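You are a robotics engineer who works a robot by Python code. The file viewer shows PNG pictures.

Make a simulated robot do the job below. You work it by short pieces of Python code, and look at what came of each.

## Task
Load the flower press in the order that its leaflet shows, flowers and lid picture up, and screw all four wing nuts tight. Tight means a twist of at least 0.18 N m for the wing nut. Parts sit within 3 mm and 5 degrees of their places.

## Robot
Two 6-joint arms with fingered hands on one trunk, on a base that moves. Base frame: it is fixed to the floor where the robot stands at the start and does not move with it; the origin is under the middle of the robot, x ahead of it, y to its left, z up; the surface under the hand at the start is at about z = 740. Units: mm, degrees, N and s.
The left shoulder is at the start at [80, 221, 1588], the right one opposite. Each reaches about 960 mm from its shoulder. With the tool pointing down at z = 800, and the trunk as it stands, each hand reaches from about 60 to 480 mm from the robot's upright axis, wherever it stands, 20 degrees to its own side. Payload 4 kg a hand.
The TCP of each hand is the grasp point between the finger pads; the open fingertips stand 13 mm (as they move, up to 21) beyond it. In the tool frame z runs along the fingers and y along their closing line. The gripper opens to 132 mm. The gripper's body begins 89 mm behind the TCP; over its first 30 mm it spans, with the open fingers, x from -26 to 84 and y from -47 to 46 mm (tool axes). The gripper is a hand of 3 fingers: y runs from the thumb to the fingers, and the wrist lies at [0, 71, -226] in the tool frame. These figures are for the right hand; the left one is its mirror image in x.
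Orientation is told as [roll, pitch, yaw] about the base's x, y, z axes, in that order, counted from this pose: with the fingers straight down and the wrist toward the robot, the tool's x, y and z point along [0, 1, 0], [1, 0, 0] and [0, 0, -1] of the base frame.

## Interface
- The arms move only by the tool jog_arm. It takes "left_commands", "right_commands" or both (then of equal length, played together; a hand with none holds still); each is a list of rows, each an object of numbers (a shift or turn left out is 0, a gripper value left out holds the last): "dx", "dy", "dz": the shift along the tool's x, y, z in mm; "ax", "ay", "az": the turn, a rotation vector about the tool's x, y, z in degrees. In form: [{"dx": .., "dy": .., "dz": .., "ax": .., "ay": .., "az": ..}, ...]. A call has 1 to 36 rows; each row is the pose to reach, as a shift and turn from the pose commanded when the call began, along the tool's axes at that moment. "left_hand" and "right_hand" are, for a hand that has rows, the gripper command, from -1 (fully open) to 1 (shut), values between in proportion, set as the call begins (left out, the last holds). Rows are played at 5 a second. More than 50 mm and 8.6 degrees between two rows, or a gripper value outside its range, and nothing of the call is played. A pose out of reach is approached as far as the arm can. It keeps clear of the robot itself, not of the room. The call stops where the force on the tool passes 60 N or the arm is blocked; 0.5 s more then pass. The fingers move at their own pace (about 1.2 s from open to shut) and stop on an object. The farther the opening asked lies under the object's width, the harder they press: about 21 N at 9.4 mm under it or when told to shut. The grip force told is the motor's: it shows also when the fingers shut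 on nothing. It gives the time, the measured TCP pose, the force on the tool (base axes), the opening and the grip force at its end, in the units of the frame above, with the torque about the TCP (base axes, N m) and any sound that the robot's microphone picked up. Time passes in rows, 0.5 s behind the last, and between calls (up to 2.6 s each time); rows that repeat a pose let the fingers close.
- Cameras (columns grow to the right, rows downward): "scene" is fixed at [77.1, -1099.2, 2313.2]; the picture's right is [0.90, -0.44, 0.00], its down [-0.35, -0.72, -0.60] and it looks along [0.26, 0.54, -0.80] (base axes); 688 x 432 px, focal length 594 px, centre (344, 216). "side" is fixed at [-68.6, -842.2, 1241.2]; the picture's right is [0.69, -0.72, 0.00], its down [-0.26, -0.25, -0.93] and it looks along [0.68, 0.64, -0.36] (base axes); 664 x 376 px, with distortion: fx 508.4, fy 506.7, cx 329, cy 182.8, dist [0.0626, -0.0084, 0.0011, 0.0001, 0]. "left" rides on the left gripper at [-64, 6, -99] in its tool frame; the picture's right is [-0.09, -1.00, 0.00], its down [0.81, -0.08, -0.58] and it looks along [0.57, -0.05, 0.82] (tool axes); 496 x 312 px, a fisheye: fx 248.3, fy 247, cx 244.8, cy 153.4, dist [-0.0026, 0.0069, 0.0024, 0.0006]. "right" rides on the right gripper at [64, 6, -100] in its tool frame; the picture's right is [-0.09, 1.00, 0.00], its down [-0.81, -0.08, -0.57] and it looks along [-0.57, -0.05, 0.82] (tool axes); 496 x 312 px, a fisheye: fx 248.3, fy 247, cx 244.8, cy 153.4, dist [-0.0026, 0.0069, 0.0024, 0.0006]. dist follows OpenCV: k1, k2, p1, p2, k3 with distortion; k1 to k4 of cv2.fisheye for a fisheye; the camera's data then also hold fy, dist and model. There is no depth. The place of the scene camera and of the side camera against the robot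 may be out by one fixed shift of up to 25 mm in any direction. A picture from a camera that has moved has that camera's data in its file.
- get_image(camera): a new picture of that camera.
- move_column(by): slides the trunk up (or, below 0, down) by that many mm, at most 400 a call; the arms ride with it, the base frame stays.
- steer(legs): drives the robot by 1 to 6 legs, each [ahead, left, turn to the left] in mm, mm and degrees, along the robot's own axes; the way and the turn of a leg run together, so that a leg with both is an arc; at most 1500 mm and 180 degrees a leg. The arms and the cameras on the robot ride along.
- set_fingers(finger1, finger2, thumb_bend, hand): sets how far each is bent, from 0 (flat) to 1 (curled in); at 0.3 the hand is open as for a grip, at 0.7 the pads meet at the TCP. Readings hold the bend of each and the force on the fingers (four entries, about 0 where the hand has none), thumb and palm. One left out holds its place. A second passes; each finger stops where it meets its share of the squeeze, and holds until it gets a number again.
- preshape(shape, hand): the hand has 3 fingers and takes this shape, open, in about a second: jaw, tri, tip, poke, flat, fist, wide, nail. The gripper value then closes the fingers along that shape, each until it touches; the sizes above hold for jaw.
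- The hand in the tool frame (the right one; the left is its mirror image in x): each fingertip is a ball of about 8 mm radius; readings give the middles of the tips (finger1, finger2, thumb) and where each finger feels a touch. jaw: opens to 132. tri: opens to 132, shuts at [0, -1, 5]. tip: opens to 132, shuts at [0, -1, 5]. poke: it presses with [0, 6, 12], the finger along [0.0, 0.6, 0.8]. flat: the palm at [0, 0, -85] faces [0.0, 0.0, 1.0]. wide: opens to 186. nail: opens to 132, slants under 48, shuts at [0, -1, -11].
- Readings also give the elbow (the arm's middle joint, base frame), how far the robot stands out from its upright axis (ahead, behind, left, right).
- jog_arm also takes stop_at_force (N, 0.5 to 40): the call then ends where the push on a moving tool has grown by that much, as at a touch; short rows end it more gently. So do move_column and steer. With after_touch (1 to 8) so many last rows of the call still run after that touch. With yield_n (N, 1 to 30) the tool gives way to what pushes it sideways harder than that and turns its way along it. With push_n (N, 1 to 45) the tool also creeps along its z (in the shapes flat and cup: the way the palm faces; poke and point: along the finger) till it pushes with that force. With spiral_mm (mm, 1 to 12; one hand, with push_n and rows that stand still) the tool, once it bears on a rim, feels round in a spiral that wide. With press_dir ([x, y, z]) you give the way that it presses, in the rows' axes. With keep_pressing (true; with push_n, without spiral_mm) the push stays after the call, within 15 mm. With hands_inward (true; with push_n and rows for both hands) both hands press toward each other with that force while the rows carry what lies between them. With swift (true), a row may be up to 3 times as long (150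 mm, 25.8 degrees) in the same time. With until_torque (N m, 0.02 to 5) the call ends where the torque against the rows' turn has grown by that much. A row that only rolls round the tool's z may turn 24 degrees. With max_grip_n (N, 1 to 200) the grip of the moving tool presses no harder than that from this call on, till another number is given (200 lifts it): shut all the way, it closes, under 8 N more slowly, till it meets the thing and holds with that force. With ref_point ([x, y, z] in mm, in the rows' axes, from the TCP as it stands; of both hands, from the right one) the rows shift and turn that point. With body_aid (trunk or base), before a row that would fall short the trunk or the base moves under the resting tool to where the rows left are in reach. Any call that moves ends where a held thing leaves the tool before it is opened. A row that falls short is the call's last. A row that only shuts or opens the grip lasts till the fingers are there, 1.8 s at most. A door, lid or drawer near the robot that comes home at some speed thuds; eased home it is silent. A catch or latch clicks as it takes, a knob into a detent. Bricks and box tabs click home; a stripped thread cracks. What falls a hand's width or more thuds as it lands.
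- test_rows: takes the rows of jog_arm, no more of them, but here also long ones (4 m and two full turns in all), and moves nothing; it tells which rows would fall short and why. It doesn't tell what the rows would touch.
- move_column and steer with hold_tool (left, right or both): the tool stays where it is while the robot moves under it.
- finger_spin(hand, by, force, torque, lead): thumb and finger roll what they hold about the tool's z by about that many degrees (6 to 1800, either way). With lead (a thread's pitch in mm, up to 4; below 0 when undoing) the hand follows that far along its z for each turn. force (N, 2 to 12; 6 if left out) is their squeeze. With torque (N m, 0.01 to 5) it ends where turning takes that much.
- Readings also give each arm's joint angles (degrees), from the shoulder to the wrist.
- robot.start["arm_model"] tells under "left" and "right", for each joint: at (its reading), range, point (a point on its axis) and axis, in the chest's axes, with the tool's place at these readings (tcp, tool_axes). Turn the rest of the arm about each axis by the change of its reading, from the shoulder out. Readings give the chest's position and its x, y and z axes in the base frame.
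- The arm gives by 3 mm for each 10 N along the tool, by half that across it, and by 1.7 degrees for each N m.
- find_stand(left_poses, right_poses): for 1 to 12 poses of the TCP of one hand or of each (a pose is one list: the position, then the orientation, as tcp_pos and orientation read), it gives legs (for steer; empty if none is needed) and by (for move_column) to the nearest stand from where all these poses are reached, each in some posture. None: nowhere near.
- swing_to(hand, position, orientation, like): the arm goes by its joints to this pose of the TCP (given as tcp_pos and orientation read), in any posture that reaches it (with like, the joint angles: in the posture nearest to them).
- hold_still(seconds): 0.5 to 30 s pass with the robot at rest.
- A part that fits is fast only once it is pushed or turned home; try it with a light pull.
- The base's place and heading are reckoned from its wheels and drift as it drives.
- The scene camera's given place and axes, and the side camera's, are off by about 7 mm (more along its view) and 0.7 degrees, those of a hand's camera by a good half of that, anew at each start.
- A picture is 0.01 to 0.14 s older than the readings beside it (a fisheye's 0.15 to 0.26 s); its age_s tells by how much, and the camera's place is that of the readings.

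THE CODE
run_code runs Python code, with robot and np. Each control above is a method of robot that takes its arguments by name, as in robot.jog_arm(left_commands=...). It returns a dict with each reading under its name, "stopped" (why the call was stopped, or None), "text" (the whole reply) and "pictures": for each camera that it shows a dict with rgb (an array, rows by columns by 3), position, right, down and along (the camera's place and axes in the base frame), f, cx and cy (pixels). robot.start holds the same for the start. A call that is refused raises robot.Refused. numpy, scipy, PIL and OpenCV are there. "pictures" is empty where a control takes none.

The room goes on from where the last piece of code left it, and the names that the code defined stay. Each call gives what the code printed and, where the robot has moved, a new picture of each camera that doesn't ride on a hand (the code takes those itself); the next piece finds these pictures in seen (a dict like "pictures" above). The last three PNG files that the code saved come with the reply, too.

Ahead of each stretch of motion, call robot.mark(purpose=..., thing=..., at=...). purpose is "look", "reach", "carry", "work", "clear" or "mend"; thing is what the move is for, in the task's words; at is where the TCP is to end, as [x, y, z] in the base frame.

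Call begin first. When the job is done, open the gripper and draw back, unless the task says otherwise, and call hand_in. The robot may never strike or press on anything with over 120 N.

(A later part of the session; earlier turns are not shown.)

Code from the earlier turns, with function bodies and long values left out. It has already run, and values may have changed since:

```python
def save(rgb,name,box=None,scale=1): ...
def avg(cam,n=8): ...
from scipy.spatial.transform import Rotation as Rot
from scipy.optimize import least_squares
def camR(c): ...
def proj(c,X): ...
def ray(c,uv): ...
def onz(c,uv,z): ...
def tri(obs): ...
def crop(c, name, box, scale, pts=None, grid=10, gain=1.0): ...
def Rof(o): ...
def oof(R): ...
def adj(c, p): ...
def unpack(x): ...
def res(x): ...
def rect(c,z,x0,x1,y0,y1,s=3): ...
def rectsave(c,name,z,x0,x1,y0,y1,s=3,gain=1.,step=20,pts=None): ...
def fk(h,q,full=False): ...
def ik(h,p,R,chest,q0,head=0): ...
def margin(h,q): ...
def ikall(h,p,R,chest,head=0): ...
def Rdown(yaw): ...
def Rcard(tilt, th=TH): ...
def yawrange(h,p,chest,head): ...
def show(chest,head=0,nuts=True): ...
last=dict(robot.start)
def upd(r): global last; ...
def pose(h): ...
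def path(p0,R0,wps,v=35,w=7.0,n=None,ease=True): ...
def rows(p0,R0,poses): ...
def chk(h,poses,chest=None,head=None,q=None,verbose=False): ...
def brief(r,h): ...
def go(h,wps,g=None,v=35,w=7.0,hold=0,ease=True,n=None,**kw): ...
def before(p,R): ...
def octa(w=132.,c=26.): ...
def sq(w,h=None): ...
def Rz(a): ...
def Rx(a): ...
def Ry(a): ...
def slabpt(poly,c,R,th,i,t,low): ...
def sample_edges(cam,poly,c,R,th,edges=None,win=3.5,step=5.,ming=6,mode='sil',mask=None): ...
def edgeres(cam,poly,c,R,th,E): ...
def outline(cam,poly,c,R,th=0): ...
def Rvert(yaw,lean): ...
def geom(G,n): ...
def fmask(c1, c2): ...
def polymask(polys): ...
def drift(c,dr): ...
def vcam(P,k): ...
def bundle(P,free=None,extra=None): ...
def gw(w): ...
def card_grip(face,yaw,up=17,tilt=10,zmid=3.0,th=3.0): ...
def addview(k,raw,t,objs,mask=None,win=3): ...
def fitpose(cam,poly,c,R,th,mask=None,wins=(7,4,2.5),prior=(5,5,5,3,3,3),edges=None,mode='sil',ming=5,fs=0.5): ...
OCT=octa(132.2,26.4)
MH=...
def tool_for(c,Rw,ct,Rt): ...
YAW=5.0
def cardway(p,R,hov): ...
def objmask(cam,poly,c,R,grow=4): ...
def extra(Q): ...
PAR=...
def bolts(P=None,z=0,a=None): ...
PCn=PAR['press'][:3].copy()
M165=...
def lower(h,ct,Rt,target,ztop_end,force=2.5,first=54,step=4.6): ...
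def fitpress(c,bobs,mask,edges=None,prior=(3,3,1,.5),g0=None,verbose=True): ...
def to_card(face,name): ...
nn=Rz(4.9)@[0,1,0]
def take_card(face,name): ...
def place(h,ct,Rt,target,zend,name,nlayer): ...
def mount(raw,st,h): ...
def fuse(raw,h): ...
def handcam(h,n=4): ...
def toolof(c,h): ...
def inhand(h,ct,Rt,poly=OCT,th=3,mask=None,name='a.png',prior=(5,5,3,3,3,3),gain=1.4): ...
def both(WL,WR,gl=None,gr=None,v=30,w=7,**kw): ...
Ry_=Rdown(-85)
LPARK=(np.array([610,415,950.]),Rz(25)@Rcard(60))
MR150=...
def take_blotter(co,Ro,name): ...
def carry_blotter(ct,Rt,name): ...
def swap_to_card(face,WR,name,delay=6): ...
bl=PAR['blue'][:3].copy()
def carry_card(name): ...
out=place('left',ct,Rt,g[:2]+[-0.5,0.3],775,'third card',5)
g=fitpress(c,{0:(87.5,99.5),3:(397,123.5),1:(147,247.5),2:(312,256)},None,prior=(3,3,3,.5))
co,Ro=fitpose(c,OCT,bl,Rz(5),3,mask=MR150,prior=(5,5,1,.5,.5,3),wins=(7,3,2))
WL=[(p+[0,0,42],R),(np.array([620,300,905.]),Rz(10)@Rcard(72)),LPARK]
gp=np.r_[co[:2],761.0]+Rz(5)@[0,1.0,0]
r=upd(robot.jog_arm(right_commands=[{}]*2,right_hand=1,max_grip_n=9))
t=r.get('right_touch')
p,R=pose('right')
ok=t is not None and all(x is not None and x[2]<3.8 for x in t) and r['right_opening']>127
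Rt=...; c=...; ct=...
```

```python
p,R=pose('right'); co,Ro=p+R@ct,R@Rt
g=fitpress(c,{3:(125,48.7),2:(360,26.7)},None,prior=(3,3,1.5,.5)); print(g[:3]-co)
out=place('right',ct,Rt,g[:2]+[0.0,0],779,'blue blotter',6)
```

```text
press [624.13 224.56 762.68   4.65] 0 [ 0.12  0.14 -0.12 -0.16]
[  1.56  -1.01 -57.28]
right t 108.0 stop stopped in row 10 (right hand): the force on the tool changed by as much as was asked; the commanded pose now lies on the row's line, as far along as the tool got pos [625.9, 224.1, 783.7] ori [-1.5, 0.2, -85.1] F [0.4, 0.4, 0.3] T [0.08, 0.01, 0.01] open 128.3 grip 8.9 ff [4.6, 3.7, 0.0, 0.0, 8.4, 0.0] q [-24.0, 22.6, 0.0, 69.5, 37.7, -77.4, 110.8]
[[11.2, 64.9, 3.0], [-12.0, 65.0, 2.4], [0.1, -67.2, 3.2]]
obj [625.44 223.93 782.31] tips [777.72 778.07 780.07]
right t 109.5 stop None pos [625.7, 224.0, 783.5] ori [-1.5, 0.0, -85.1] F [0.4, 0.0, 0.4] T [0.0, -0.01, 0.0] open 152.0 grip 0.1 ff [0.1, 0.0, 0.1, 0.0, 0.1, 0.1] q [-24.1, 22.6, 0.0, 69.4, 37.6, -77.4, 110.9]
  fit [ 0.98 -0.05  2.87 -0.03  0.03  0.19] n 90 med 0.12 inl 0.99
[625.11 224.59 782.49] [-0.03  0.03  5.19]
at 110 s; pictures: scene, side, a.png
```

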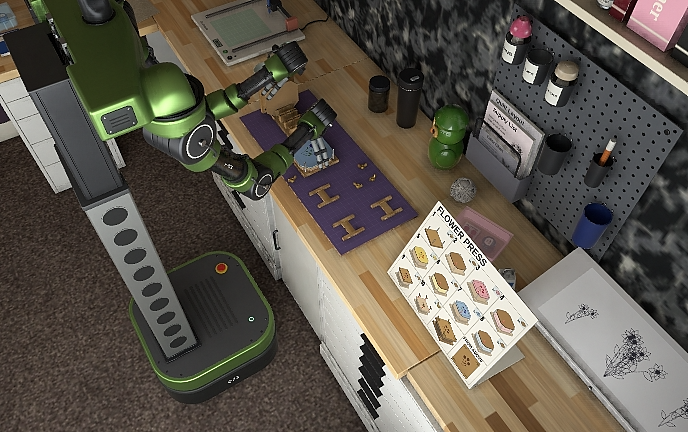

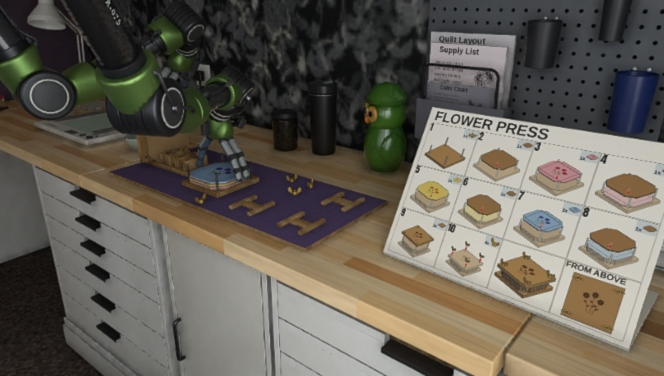

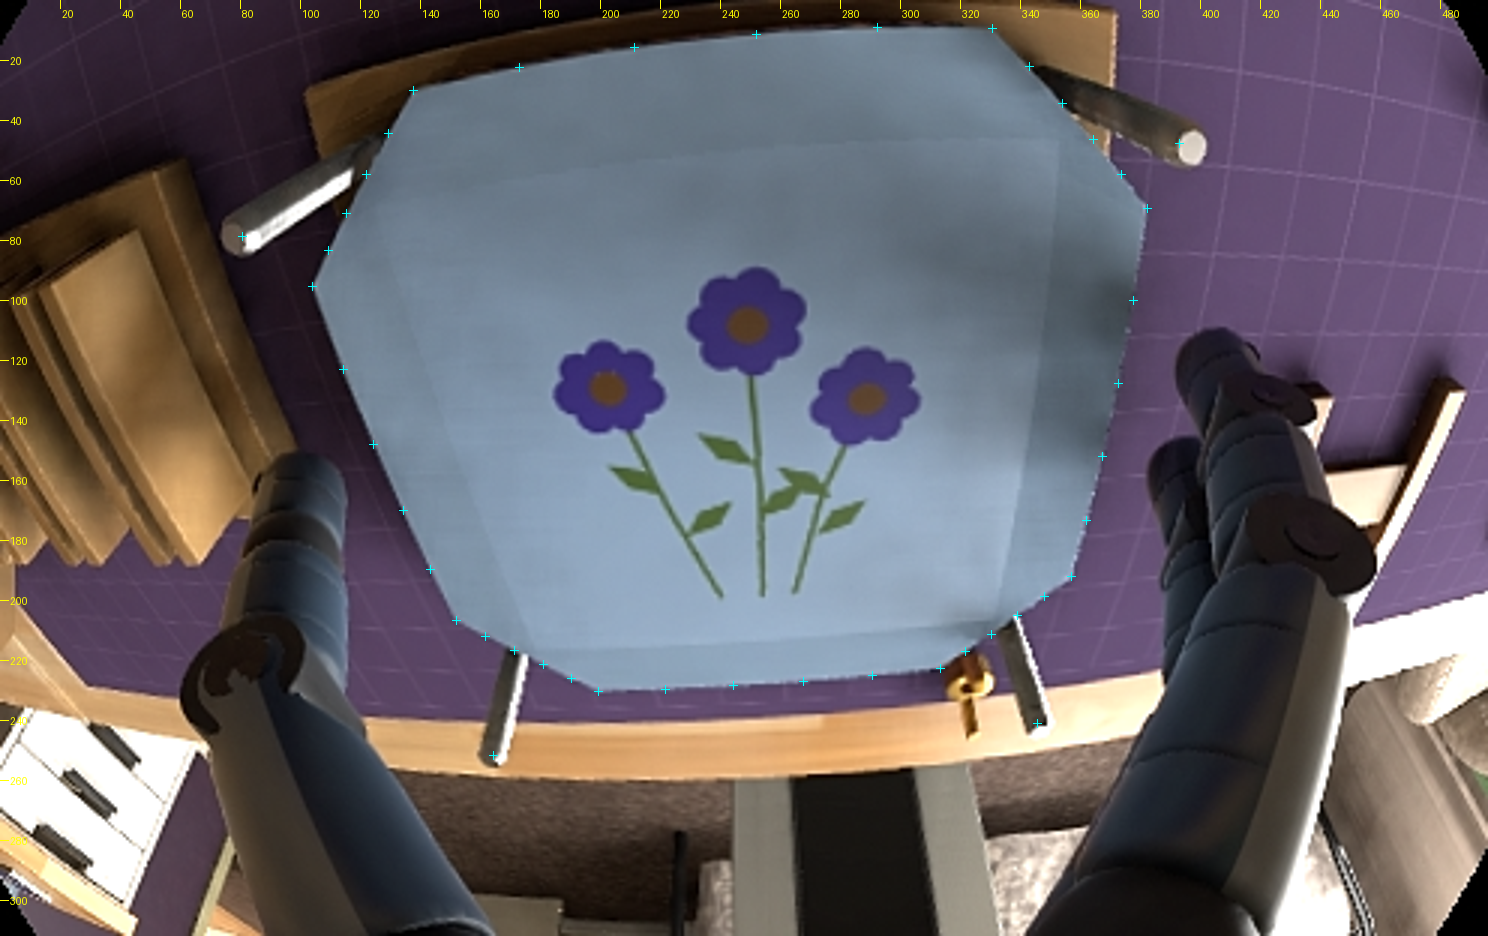

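```python
c,co,Ro=out; R10=c
g=fitpress(c,{3:(78.7,79),2:(397,49),0:(164,253),1:(346,242.5)},None,prior=(3,3,3,.5)); print('offset',co-g[:3])
p,R=pose('right')
WR=[(p+[0,0,40],R),(np.array([650,160,838.]),Ry_),(np.array([735,15,835.]),Ry_)]
co4=swap_to_card(PAR['card1'][:3]+nn*113.5,WR,'fourth card',delay=5)
R11=handcam('right',8); crop(R11,'b.png',(0,0,496,312),3,gain=1.4,grid=20)
```

```text
press [624.36 225.54 761.88   4.76] 0 [ 0.31 -0.1  -0.52 -0.12 -0.17  0.32  0.53  0.41]
offset [ 0.75 -0.94 20.6 ]
left 16 rows; margin -1.1 err 0.0 max step 6.4 end [ -21.   15.   59.  -88.  -69. -159.]
right 16 rows; margin 20.5 err 0.0 max step 3.9 end [  0.  31.  65.  40. -95.  93.]
left t 113.4 stop None pos [626.3, 441.3, 847.0] ori [-80.0, -0.1, -175.0] F [0.7, -0.2, -0.2] T [0.03, -0.01, 0.01] open 155.0 grip 0.1 ff [0.1, 0.0, 0.0, 0.0, 0.1, 0.1] q [-21.2, 14.6, 0.0, 59.9, -87.5, -69.7, -159.7]
right t 113.4 stop None pos [733.2, 16.3, 834.0] ori [-0.2, 0.1, -85.0] F [0.2, -0.5, 0.4] T [0.01, 0.0, -0.01] open 145.9 grip 0.0 ff [0.0, 0.0, 0.0, 0.0, 0.0, 0.0] q [0.3, 29.5, 0.0, 67.0, 40.3, -95.2, 93.8]
  fit [-0.35  1.27 -0.08  0.52  0.06 -0.55] n 79 med 0.19 inl 0.84
[623.56 467.09 827.04] [ 0.52  0.07 -0.55]
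at 113 s; pictures: scene, side, a.png, b.png
```

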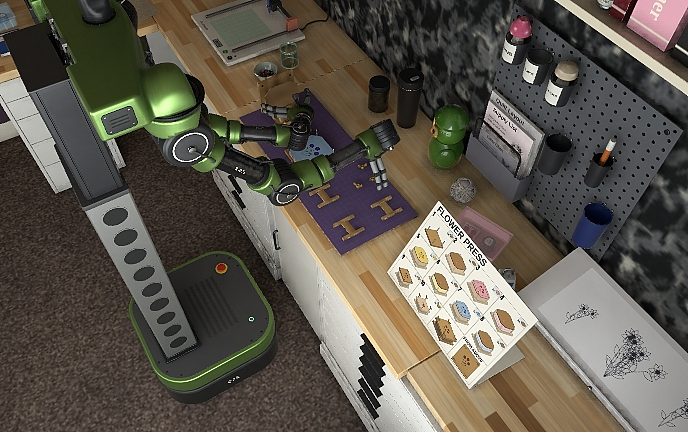

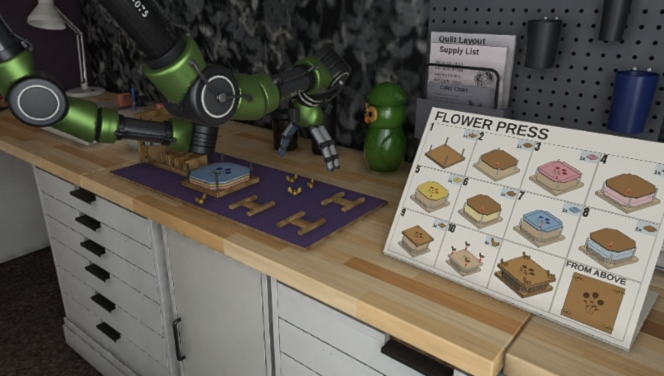

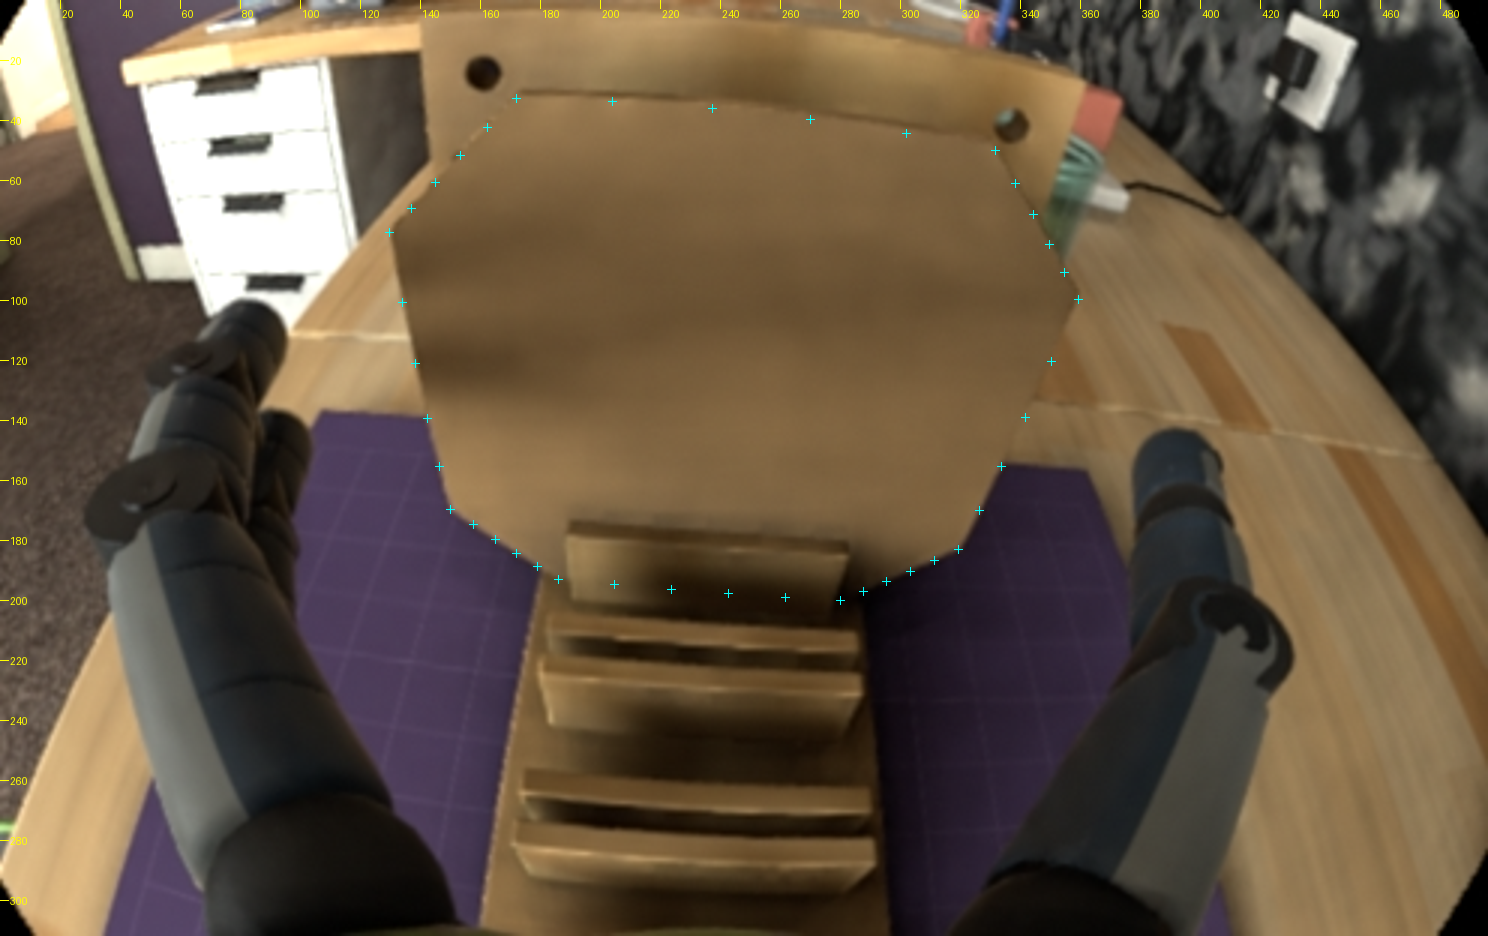

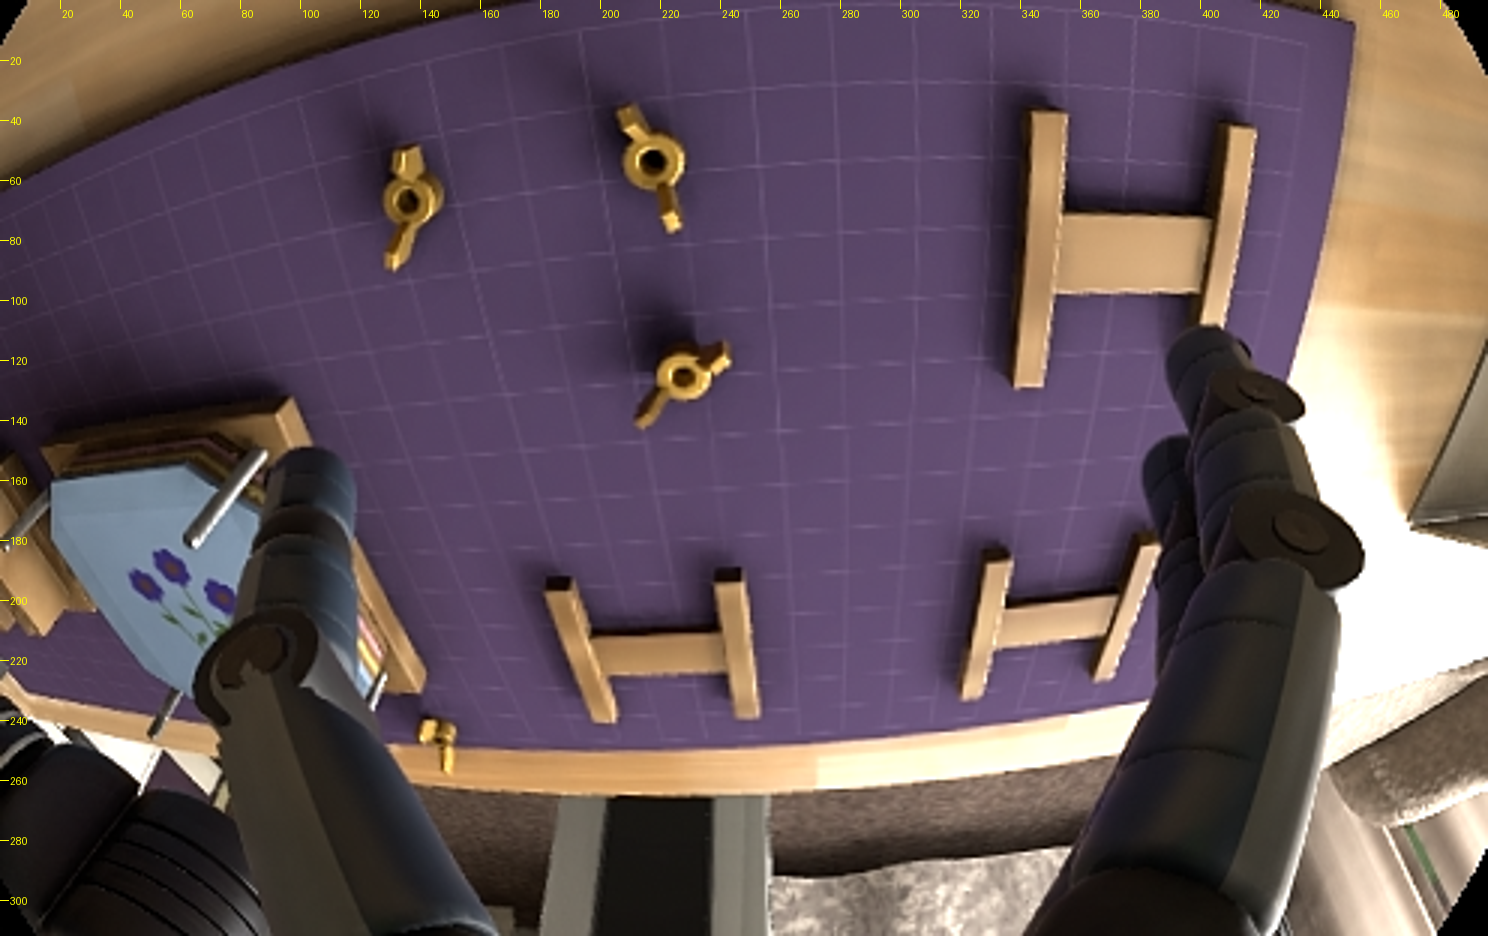

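```python
L12=handcam('left',6)
gp,gR,_=card_grip(np.array([623.5,467.0,826.4]),4.9,zmid=1.0)
r=go('left',[(gp,gR)],v=14)
r=upd(robot.jog_arm(left_commands=[{}]*2,left_hand=1,max_grip_n=9)); brief(r,'left'); t=r.get('left_touch'); print(t)
out=None
if t is not None and all(x is not None and x[2]<4.3 for x in t) and r['left_opening']>126.5:
    out=carry_card('fourth card')
if out: ct,Rt,c=out; crop(c,'b.png',(110,0,390,110),5,gain=2,grid=10,pts=proj(c,bolts(z=45.5)))
s=avg('side',8); crop(s,'c.png',(120,95,220,180),10,gain=1.8)
```

```text
left t 114.6 stop None pos [623.7, 466.0, 842.1] ori [-80.0, -0.2, -174.9] F [-0.4, -0.5, -0.1] T [0.02, -0.01, -0.02] open 155.0 grip 0.0 ff [0.0, 0.1, 0.0, 0.0, 0.0, 0.0] q [-18.1, 13.2, 0.0, 61.2, -88.3, -66.8, -159.7]
left t 116.1 stop None pos [623.8, 466.0, 842.1] ori [-80.0, -0.1, -174.9] F [0.0, -0.3, -0.2] T [0.0, -0.01, 0.0] open 132.3 grip 8.8 ff [3.7, 3.9, 0.0, 0.0, 7.9, 0.0] q [-18.1, 13.2, 0.0, 61.2, -88.3, -66.7, -159.7]
[[-11.5, 68.9, -0.3], [11.4, 69.3, 2.3], [-0.1, -63.1, 1.6]]
left 18 rows; margin 0.9 err 0.0 max step 6.2 end [ -14.    6.   98.   -3.  -64. -162.]
lowest edge [770, 794, 798, 801, 804, 807, 811, 815, 819, 822, 824, 825, 826, 826, 825, 824, 823, 822]
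left t 121.0 stop None pos [624.1, 242.7, 825.2] ori [8.5, 0.2, -175.0] F [0.3, 0.2, 0.5] T [0.01, 0.01, -0.04] open 131.9 grip 9.0 ff [3.8, 3.8, 0.0, 0.0, 7.6, 0.0] q [-14.6, 5.5, 0.0, 99.3, -3.4, -63.8, -161.9]
[[-11.8, 67.9, 0.3], [11.3, 68.4, 5.0], [-0.5, -64.3, 2.2]]
  fit [ 0.6   0.85 -1.86  1.88 -0.12  0.11] n 87 med 0.09 inl 0.94
  obj [622.98 227.74 821.32] [ 1.89 -0.56  5.17] in tool [14.88  3.2   6.06] tool by cam-reading [ 0.7   0.87 -0.06]
at 121 s; pictures: scene, side, a.png, b.png, c.png
```

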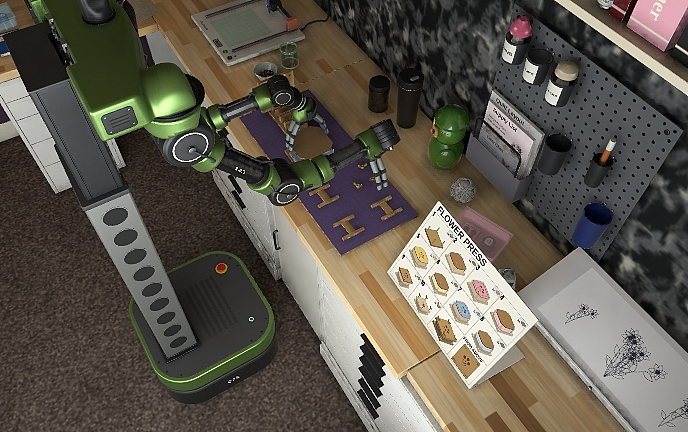

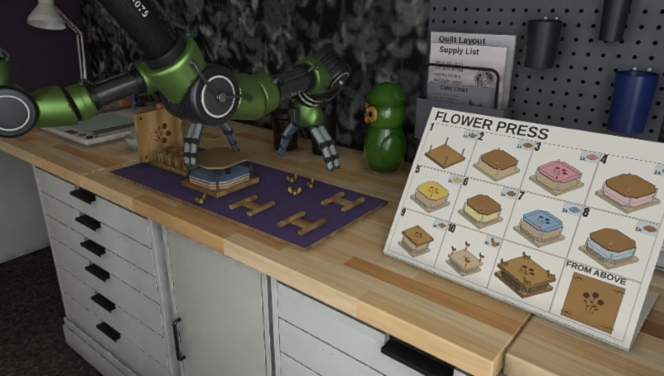

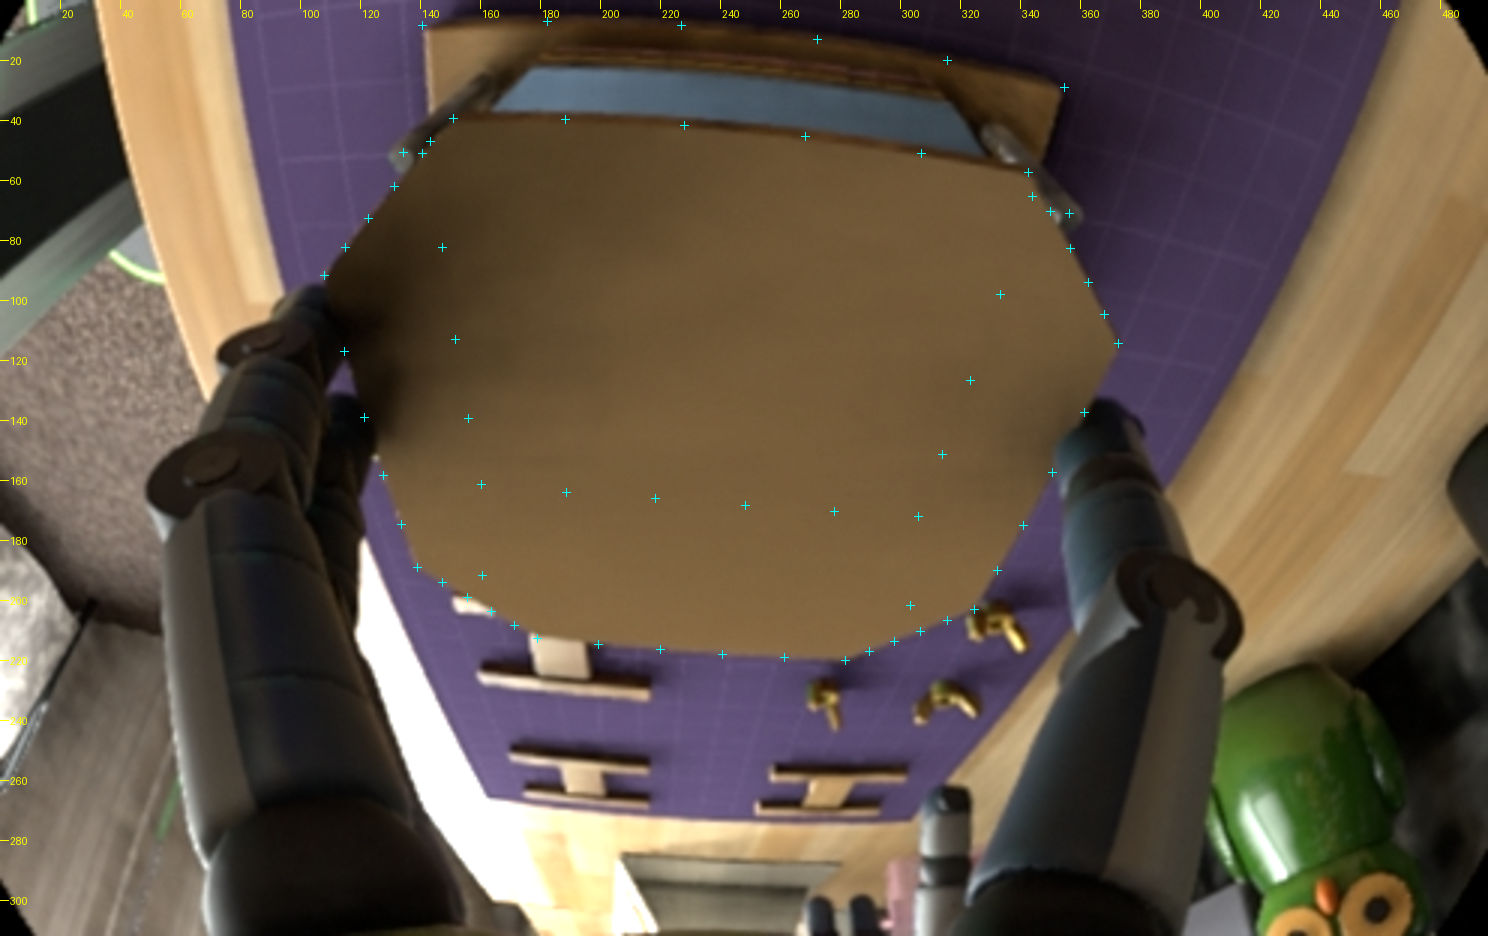

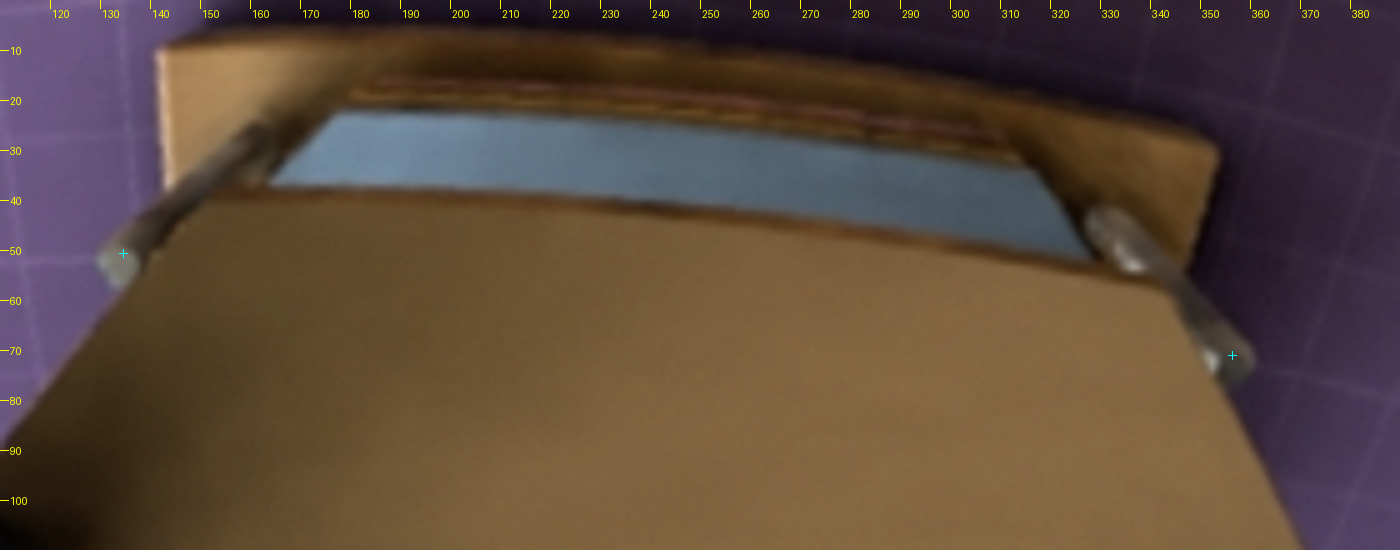

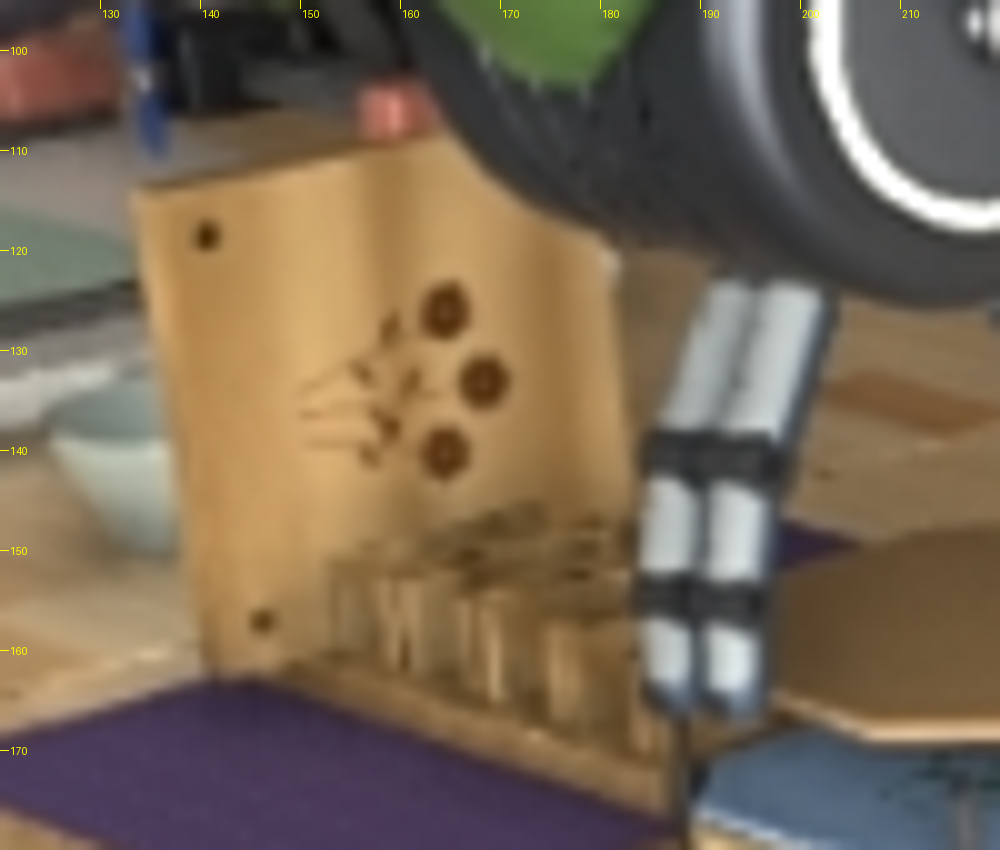

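```python
p,R=pose('left'); co,Ro=p+R@ct,R@Rt
g=fitpress(c,{0:(133.5,53),3:(356.3,72)},None,prior=(3,3,1.5,.5)); print(g[:3]-co)
out=place('left',ct,Rt,g[:2]+[-0.3,0.0],782,'fourth card',7)
```

```text
press [623.94 225.11 761.05   5.24] 0 [ 0.1  -0.24 -0.14  0.14]
[  0.96  -2.63 -60.27]
left t 124.1 stop stopped in row 10 (left hand): the force on the tool changed by as much as was asked; the commanded pose now lies on the row's line, as far along as the tool got pos [626.1, 240.1, 786.9] ori [10.1, -0.3, -175.1] F [-0.1, -0.2, 0.5] T [-0.01, -0.03, 0.01] open 128.8 grip 8.8 ff [3.9, 3.7, 0.0, 0.0, 7.5, 0.0] q [-14.0, 5.2, 0.0, 93.2, -1.6, -57.7, -161.9]
[[-11.8, 67.7, 0.2], [10.4, 67.9, 4.6], [1.2, -63.6, 1.6]]
obj [624.24 224.17 783.56] tips [781.69 784.47 781.82]
left t 125.4 stop None pos [626.0, 240.2, 786.8] ori [10.1, -0.3, -175.1] F [-0.4, 0.0, 0.5] T [0.0, 0.0, 0.01] open 153.5 grip 0.0 ff [0.0, 0.0, 0.0, 0.0, 0.0, 0.1] q [-14.0, 5.2, 0.0, 93.2, -1.6, -57.6, -161.9]
  fit [-0.54 -0.35  2.79 -0.05 -0.09 -0.1 ] n 106 med 0.13 inl 0.95
[623.13 224.71 785.61] [-0.05 -0.09  4.9 ]
at 125 s; pictures: scene, side, a.png
```

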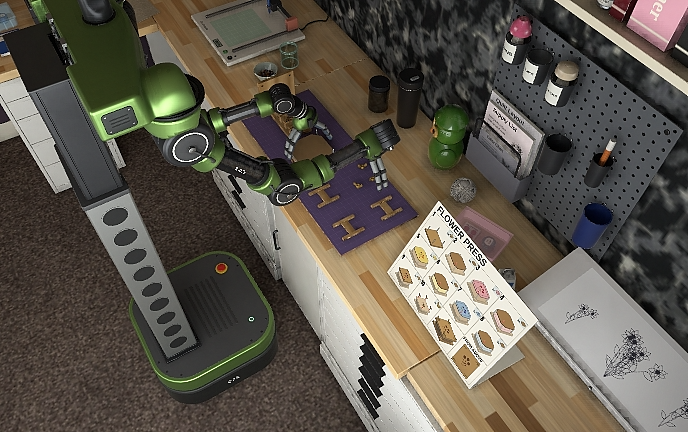

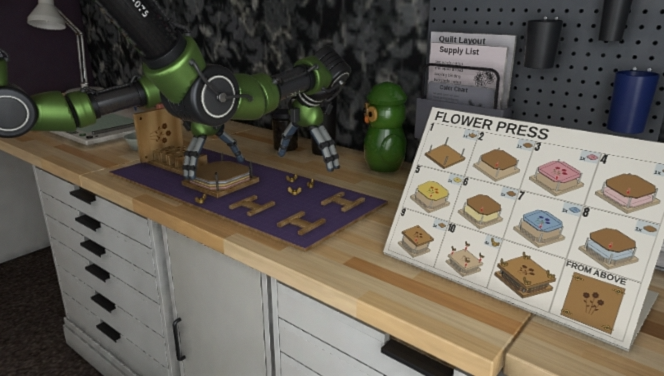

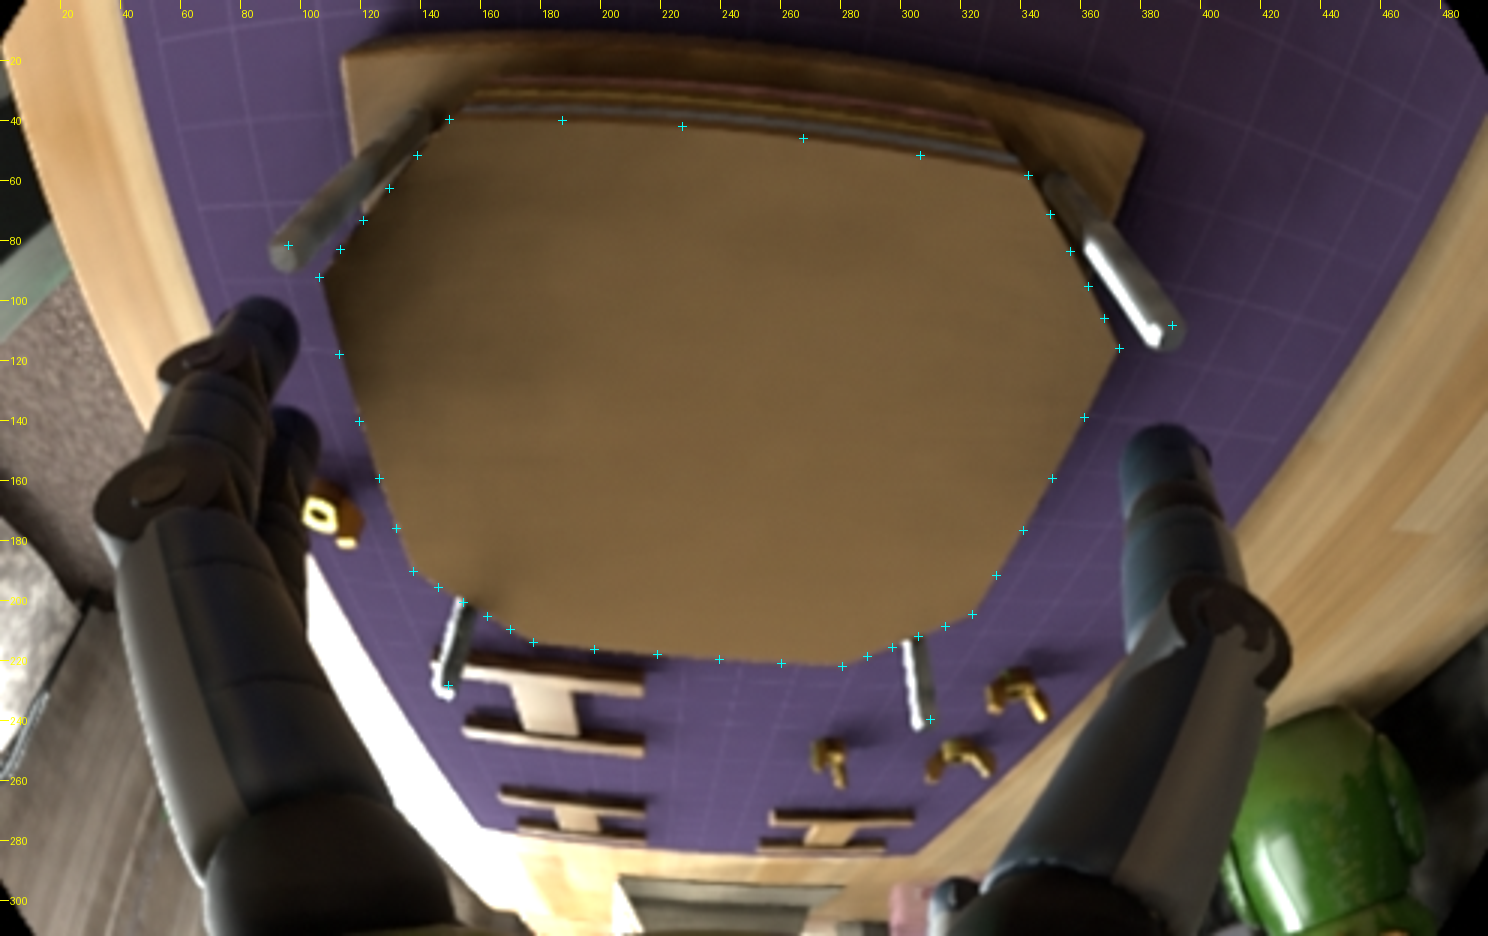

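```python
c,co,Ro=out; L13=c
g=fitpress(c,{0:(95,85.7),3:(388.7,111),1:(147.7,231),2:(308.5,241.5)},None,prior=(3,3,3,.5)); print('offset',co-g[:3])
LID=sq(140.3); Rv=Rvert(4.9,0)
HOL=np.array([[sx*56.6,sy*56.6,0] for sx,sy in[(-1,1),(-1,-1),(1,-1),(1,1)]])
f=lambda x: np.r_[(proj(L12,x+HOL[[0,3]]@Rv.T)-[(161,24.3),(337,42)]).ravel(),(x[2]-830)/1.]
lf=least_squares(f,[620,503,830]).x; print(lf,f(lf))
gp,gR,_=card_grip(lf,4.9,up=8,zmid=-5,th=0); pre=gp-nn*34+[0,0,4]
p,R=pose('left')
W=[(p+[0,0,32],R),(np.array([632,345,860.]),Rz(6)@Rcard(45)),(pre,gR)]
chk('left',path(p,R,W+[(gp,gR),(gp+[0,0,32],gR)],v=28,w=7.5))
robot.mark(purpose='reach',thing='lid',at=gp.tolist())
r=go('left',W,g=gw(165),v=28,w=7.5)
c=handcam('left',6); L14=c; m=M165|objmask(c,sq(84,40),lf+[0,-8,-62],Rv,3)
co,Ro=fitpose(c,LID,lf,Rv,10,mask=m,prior=(5,1,5,2,2,2),wins=(6,3,2.5),ming=3.5,mode='top'); print(co,Rot.from_matrix(Rv.T@Ro).as_euler('xyz',degrees=True))
crop(c,'a.png',(0,0,496,312),3,gain=1.4,grid=20,pts=np.vstack([outline(c,LID,co,Ro),proj(c,co+HOL@Ro.T)]))
```

```text
press [623.43 224.37 760.94   4.95] 0 [-0.39 -0.18 -0.07  0.57  1.05 -0.96  0.32 -0.13]
offset [-0.31  0.34 24.67]
[620.56 503.22 830.82] [ 0.23  0.61 -0.21 -0.11  0.82]
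left 18 rows; margin 5.8 err 0.0 max step 8.0 end [ -12.   10.   70.  -87.  -62. -166.]
left t 129.2 stop None pos [623.7, 474.4, 840.8] ori [-79.6, -0.4, -175.3] F [-0.3, 0.2, -0.5] T [-0.01, 0.02, -0.02] open 165.6 grip 0.0 ff [0.0, 0.0, 0.1, 0.1, 0.0, 0.0] q [-17.1, 12.6, 0.0, 61.9, -88.1, -65.3, -160.1]
  fit [-0.02  0.22  1.01  0.13  0.08 -0.2 ] n 47 med 0.13 inl 1.0
[620.62 502.2  831.04] [ 0.13  0.08 -0.2 ]
at 129 s; pictures: scene, side, a.png
```

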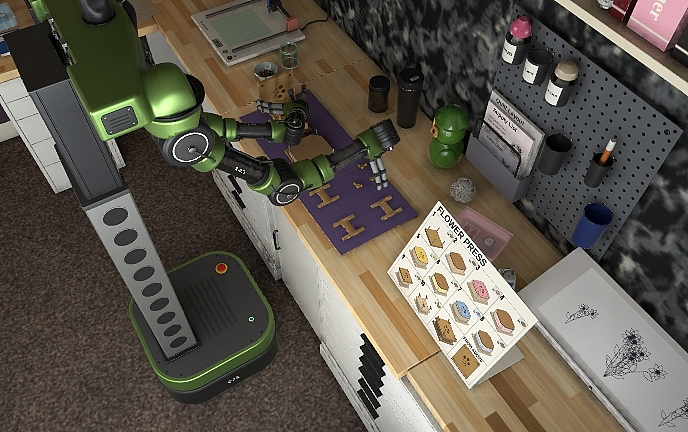

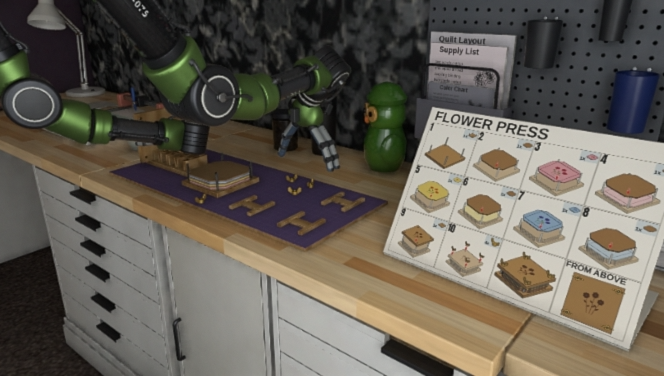

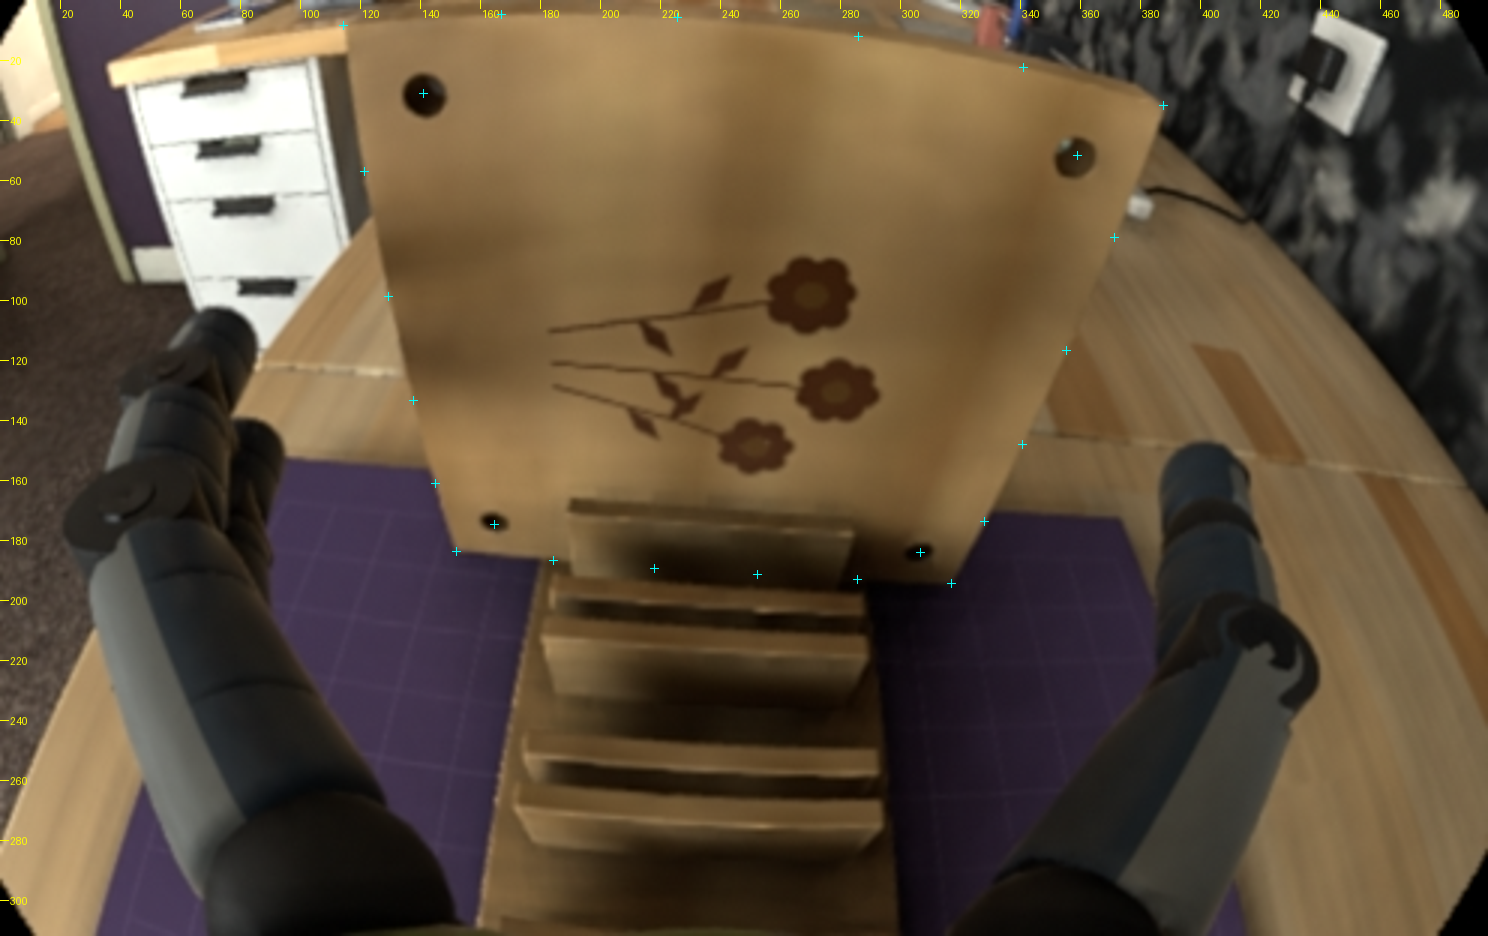

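```python
p,R=toolof(c,'left'); last['left_tcp_pos']=p.tolist(); last['left_orientation']=oof(R).tolist()
gp,gR,_=card_grip(np.array([620.6,502.5,830.8]),4.9,up=8,zmid=-5,th=0); gp=gp+Rz(5)@[1.0,0,0]
r=go('left',[(gp,gR)],v=15)
r=upd(robot.jog_arm(left_commands=[{}]*2,left_hand=1,max_grip_n=14)); brief(r,'left'); t=r.get('left_touch'); print(t,r['left_fingertips'])
p,R=pose('left'); ct,Rt=R.T@(co-p),R.T@Ro
MHL=polymask([[(62,112),(92,92),(108,100),(120,140),(120,200),(160,312),(60,312),(38,160)],[(362,150),(374,130),(398,132),(428,200),(410,312),(315,312),(360,215)]])
ct,Rt,c=inhand('left',ct,Rt,poly=LID,th=10,mask=MHL|polymask([[(170,190),(300,195),(300,250),(170,250)]]))
```

```text
left t 130.7 stop None pos [622.0, 507.6, 839.3] ori [-80.2, 0.3, -175.0] F [1.2, 0.1, -0.4] T [-0.03, 0.02, -0.03] open 165.6 grip 0.1 ff [0.0, 0.0, 0.1, 0.1, 0.1, 0.1] q [-12.9, 11.9, 0.0, 61.9, -90.5, -61.7, -158.7]
left t 132.3 stop None pos [622.3, 507.2, 839.3] ori [-80.2, 0.3, -175.2] F [1.5, -0.7, 1.2] T [-0.02, -0.02, -0.07] open 142.2 grip 14.4 ff [7.2, 6.4, 0.0, 0.1, 14.5, 0.1] q [-12.9, 11.8, 0.0, 62.0, -90.4, -61.6, -158.8]
[[-11.8, 71.6, -7.4], [10.9, 71.5, -4.0], [0.1, -69.0, -3.5]] [[-11.5, 78.1, 2.5], [11.7, 78.0, 2.8], [-0.3, -78.1, 2.7]]
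  fit [-0.43 -0.34  0.59 -1.57 -0.14  0.28] n 36 med 0.15 inl 0.92
  obj [620.16 501.78 829.83] [88.54 -0.05  4.8 ] in tool [ 9.38  2.56 -3.89] tool by cam-reading [-0.08  0.21 -0.87]
at 132 s; pictures: scene, side, a.png
```

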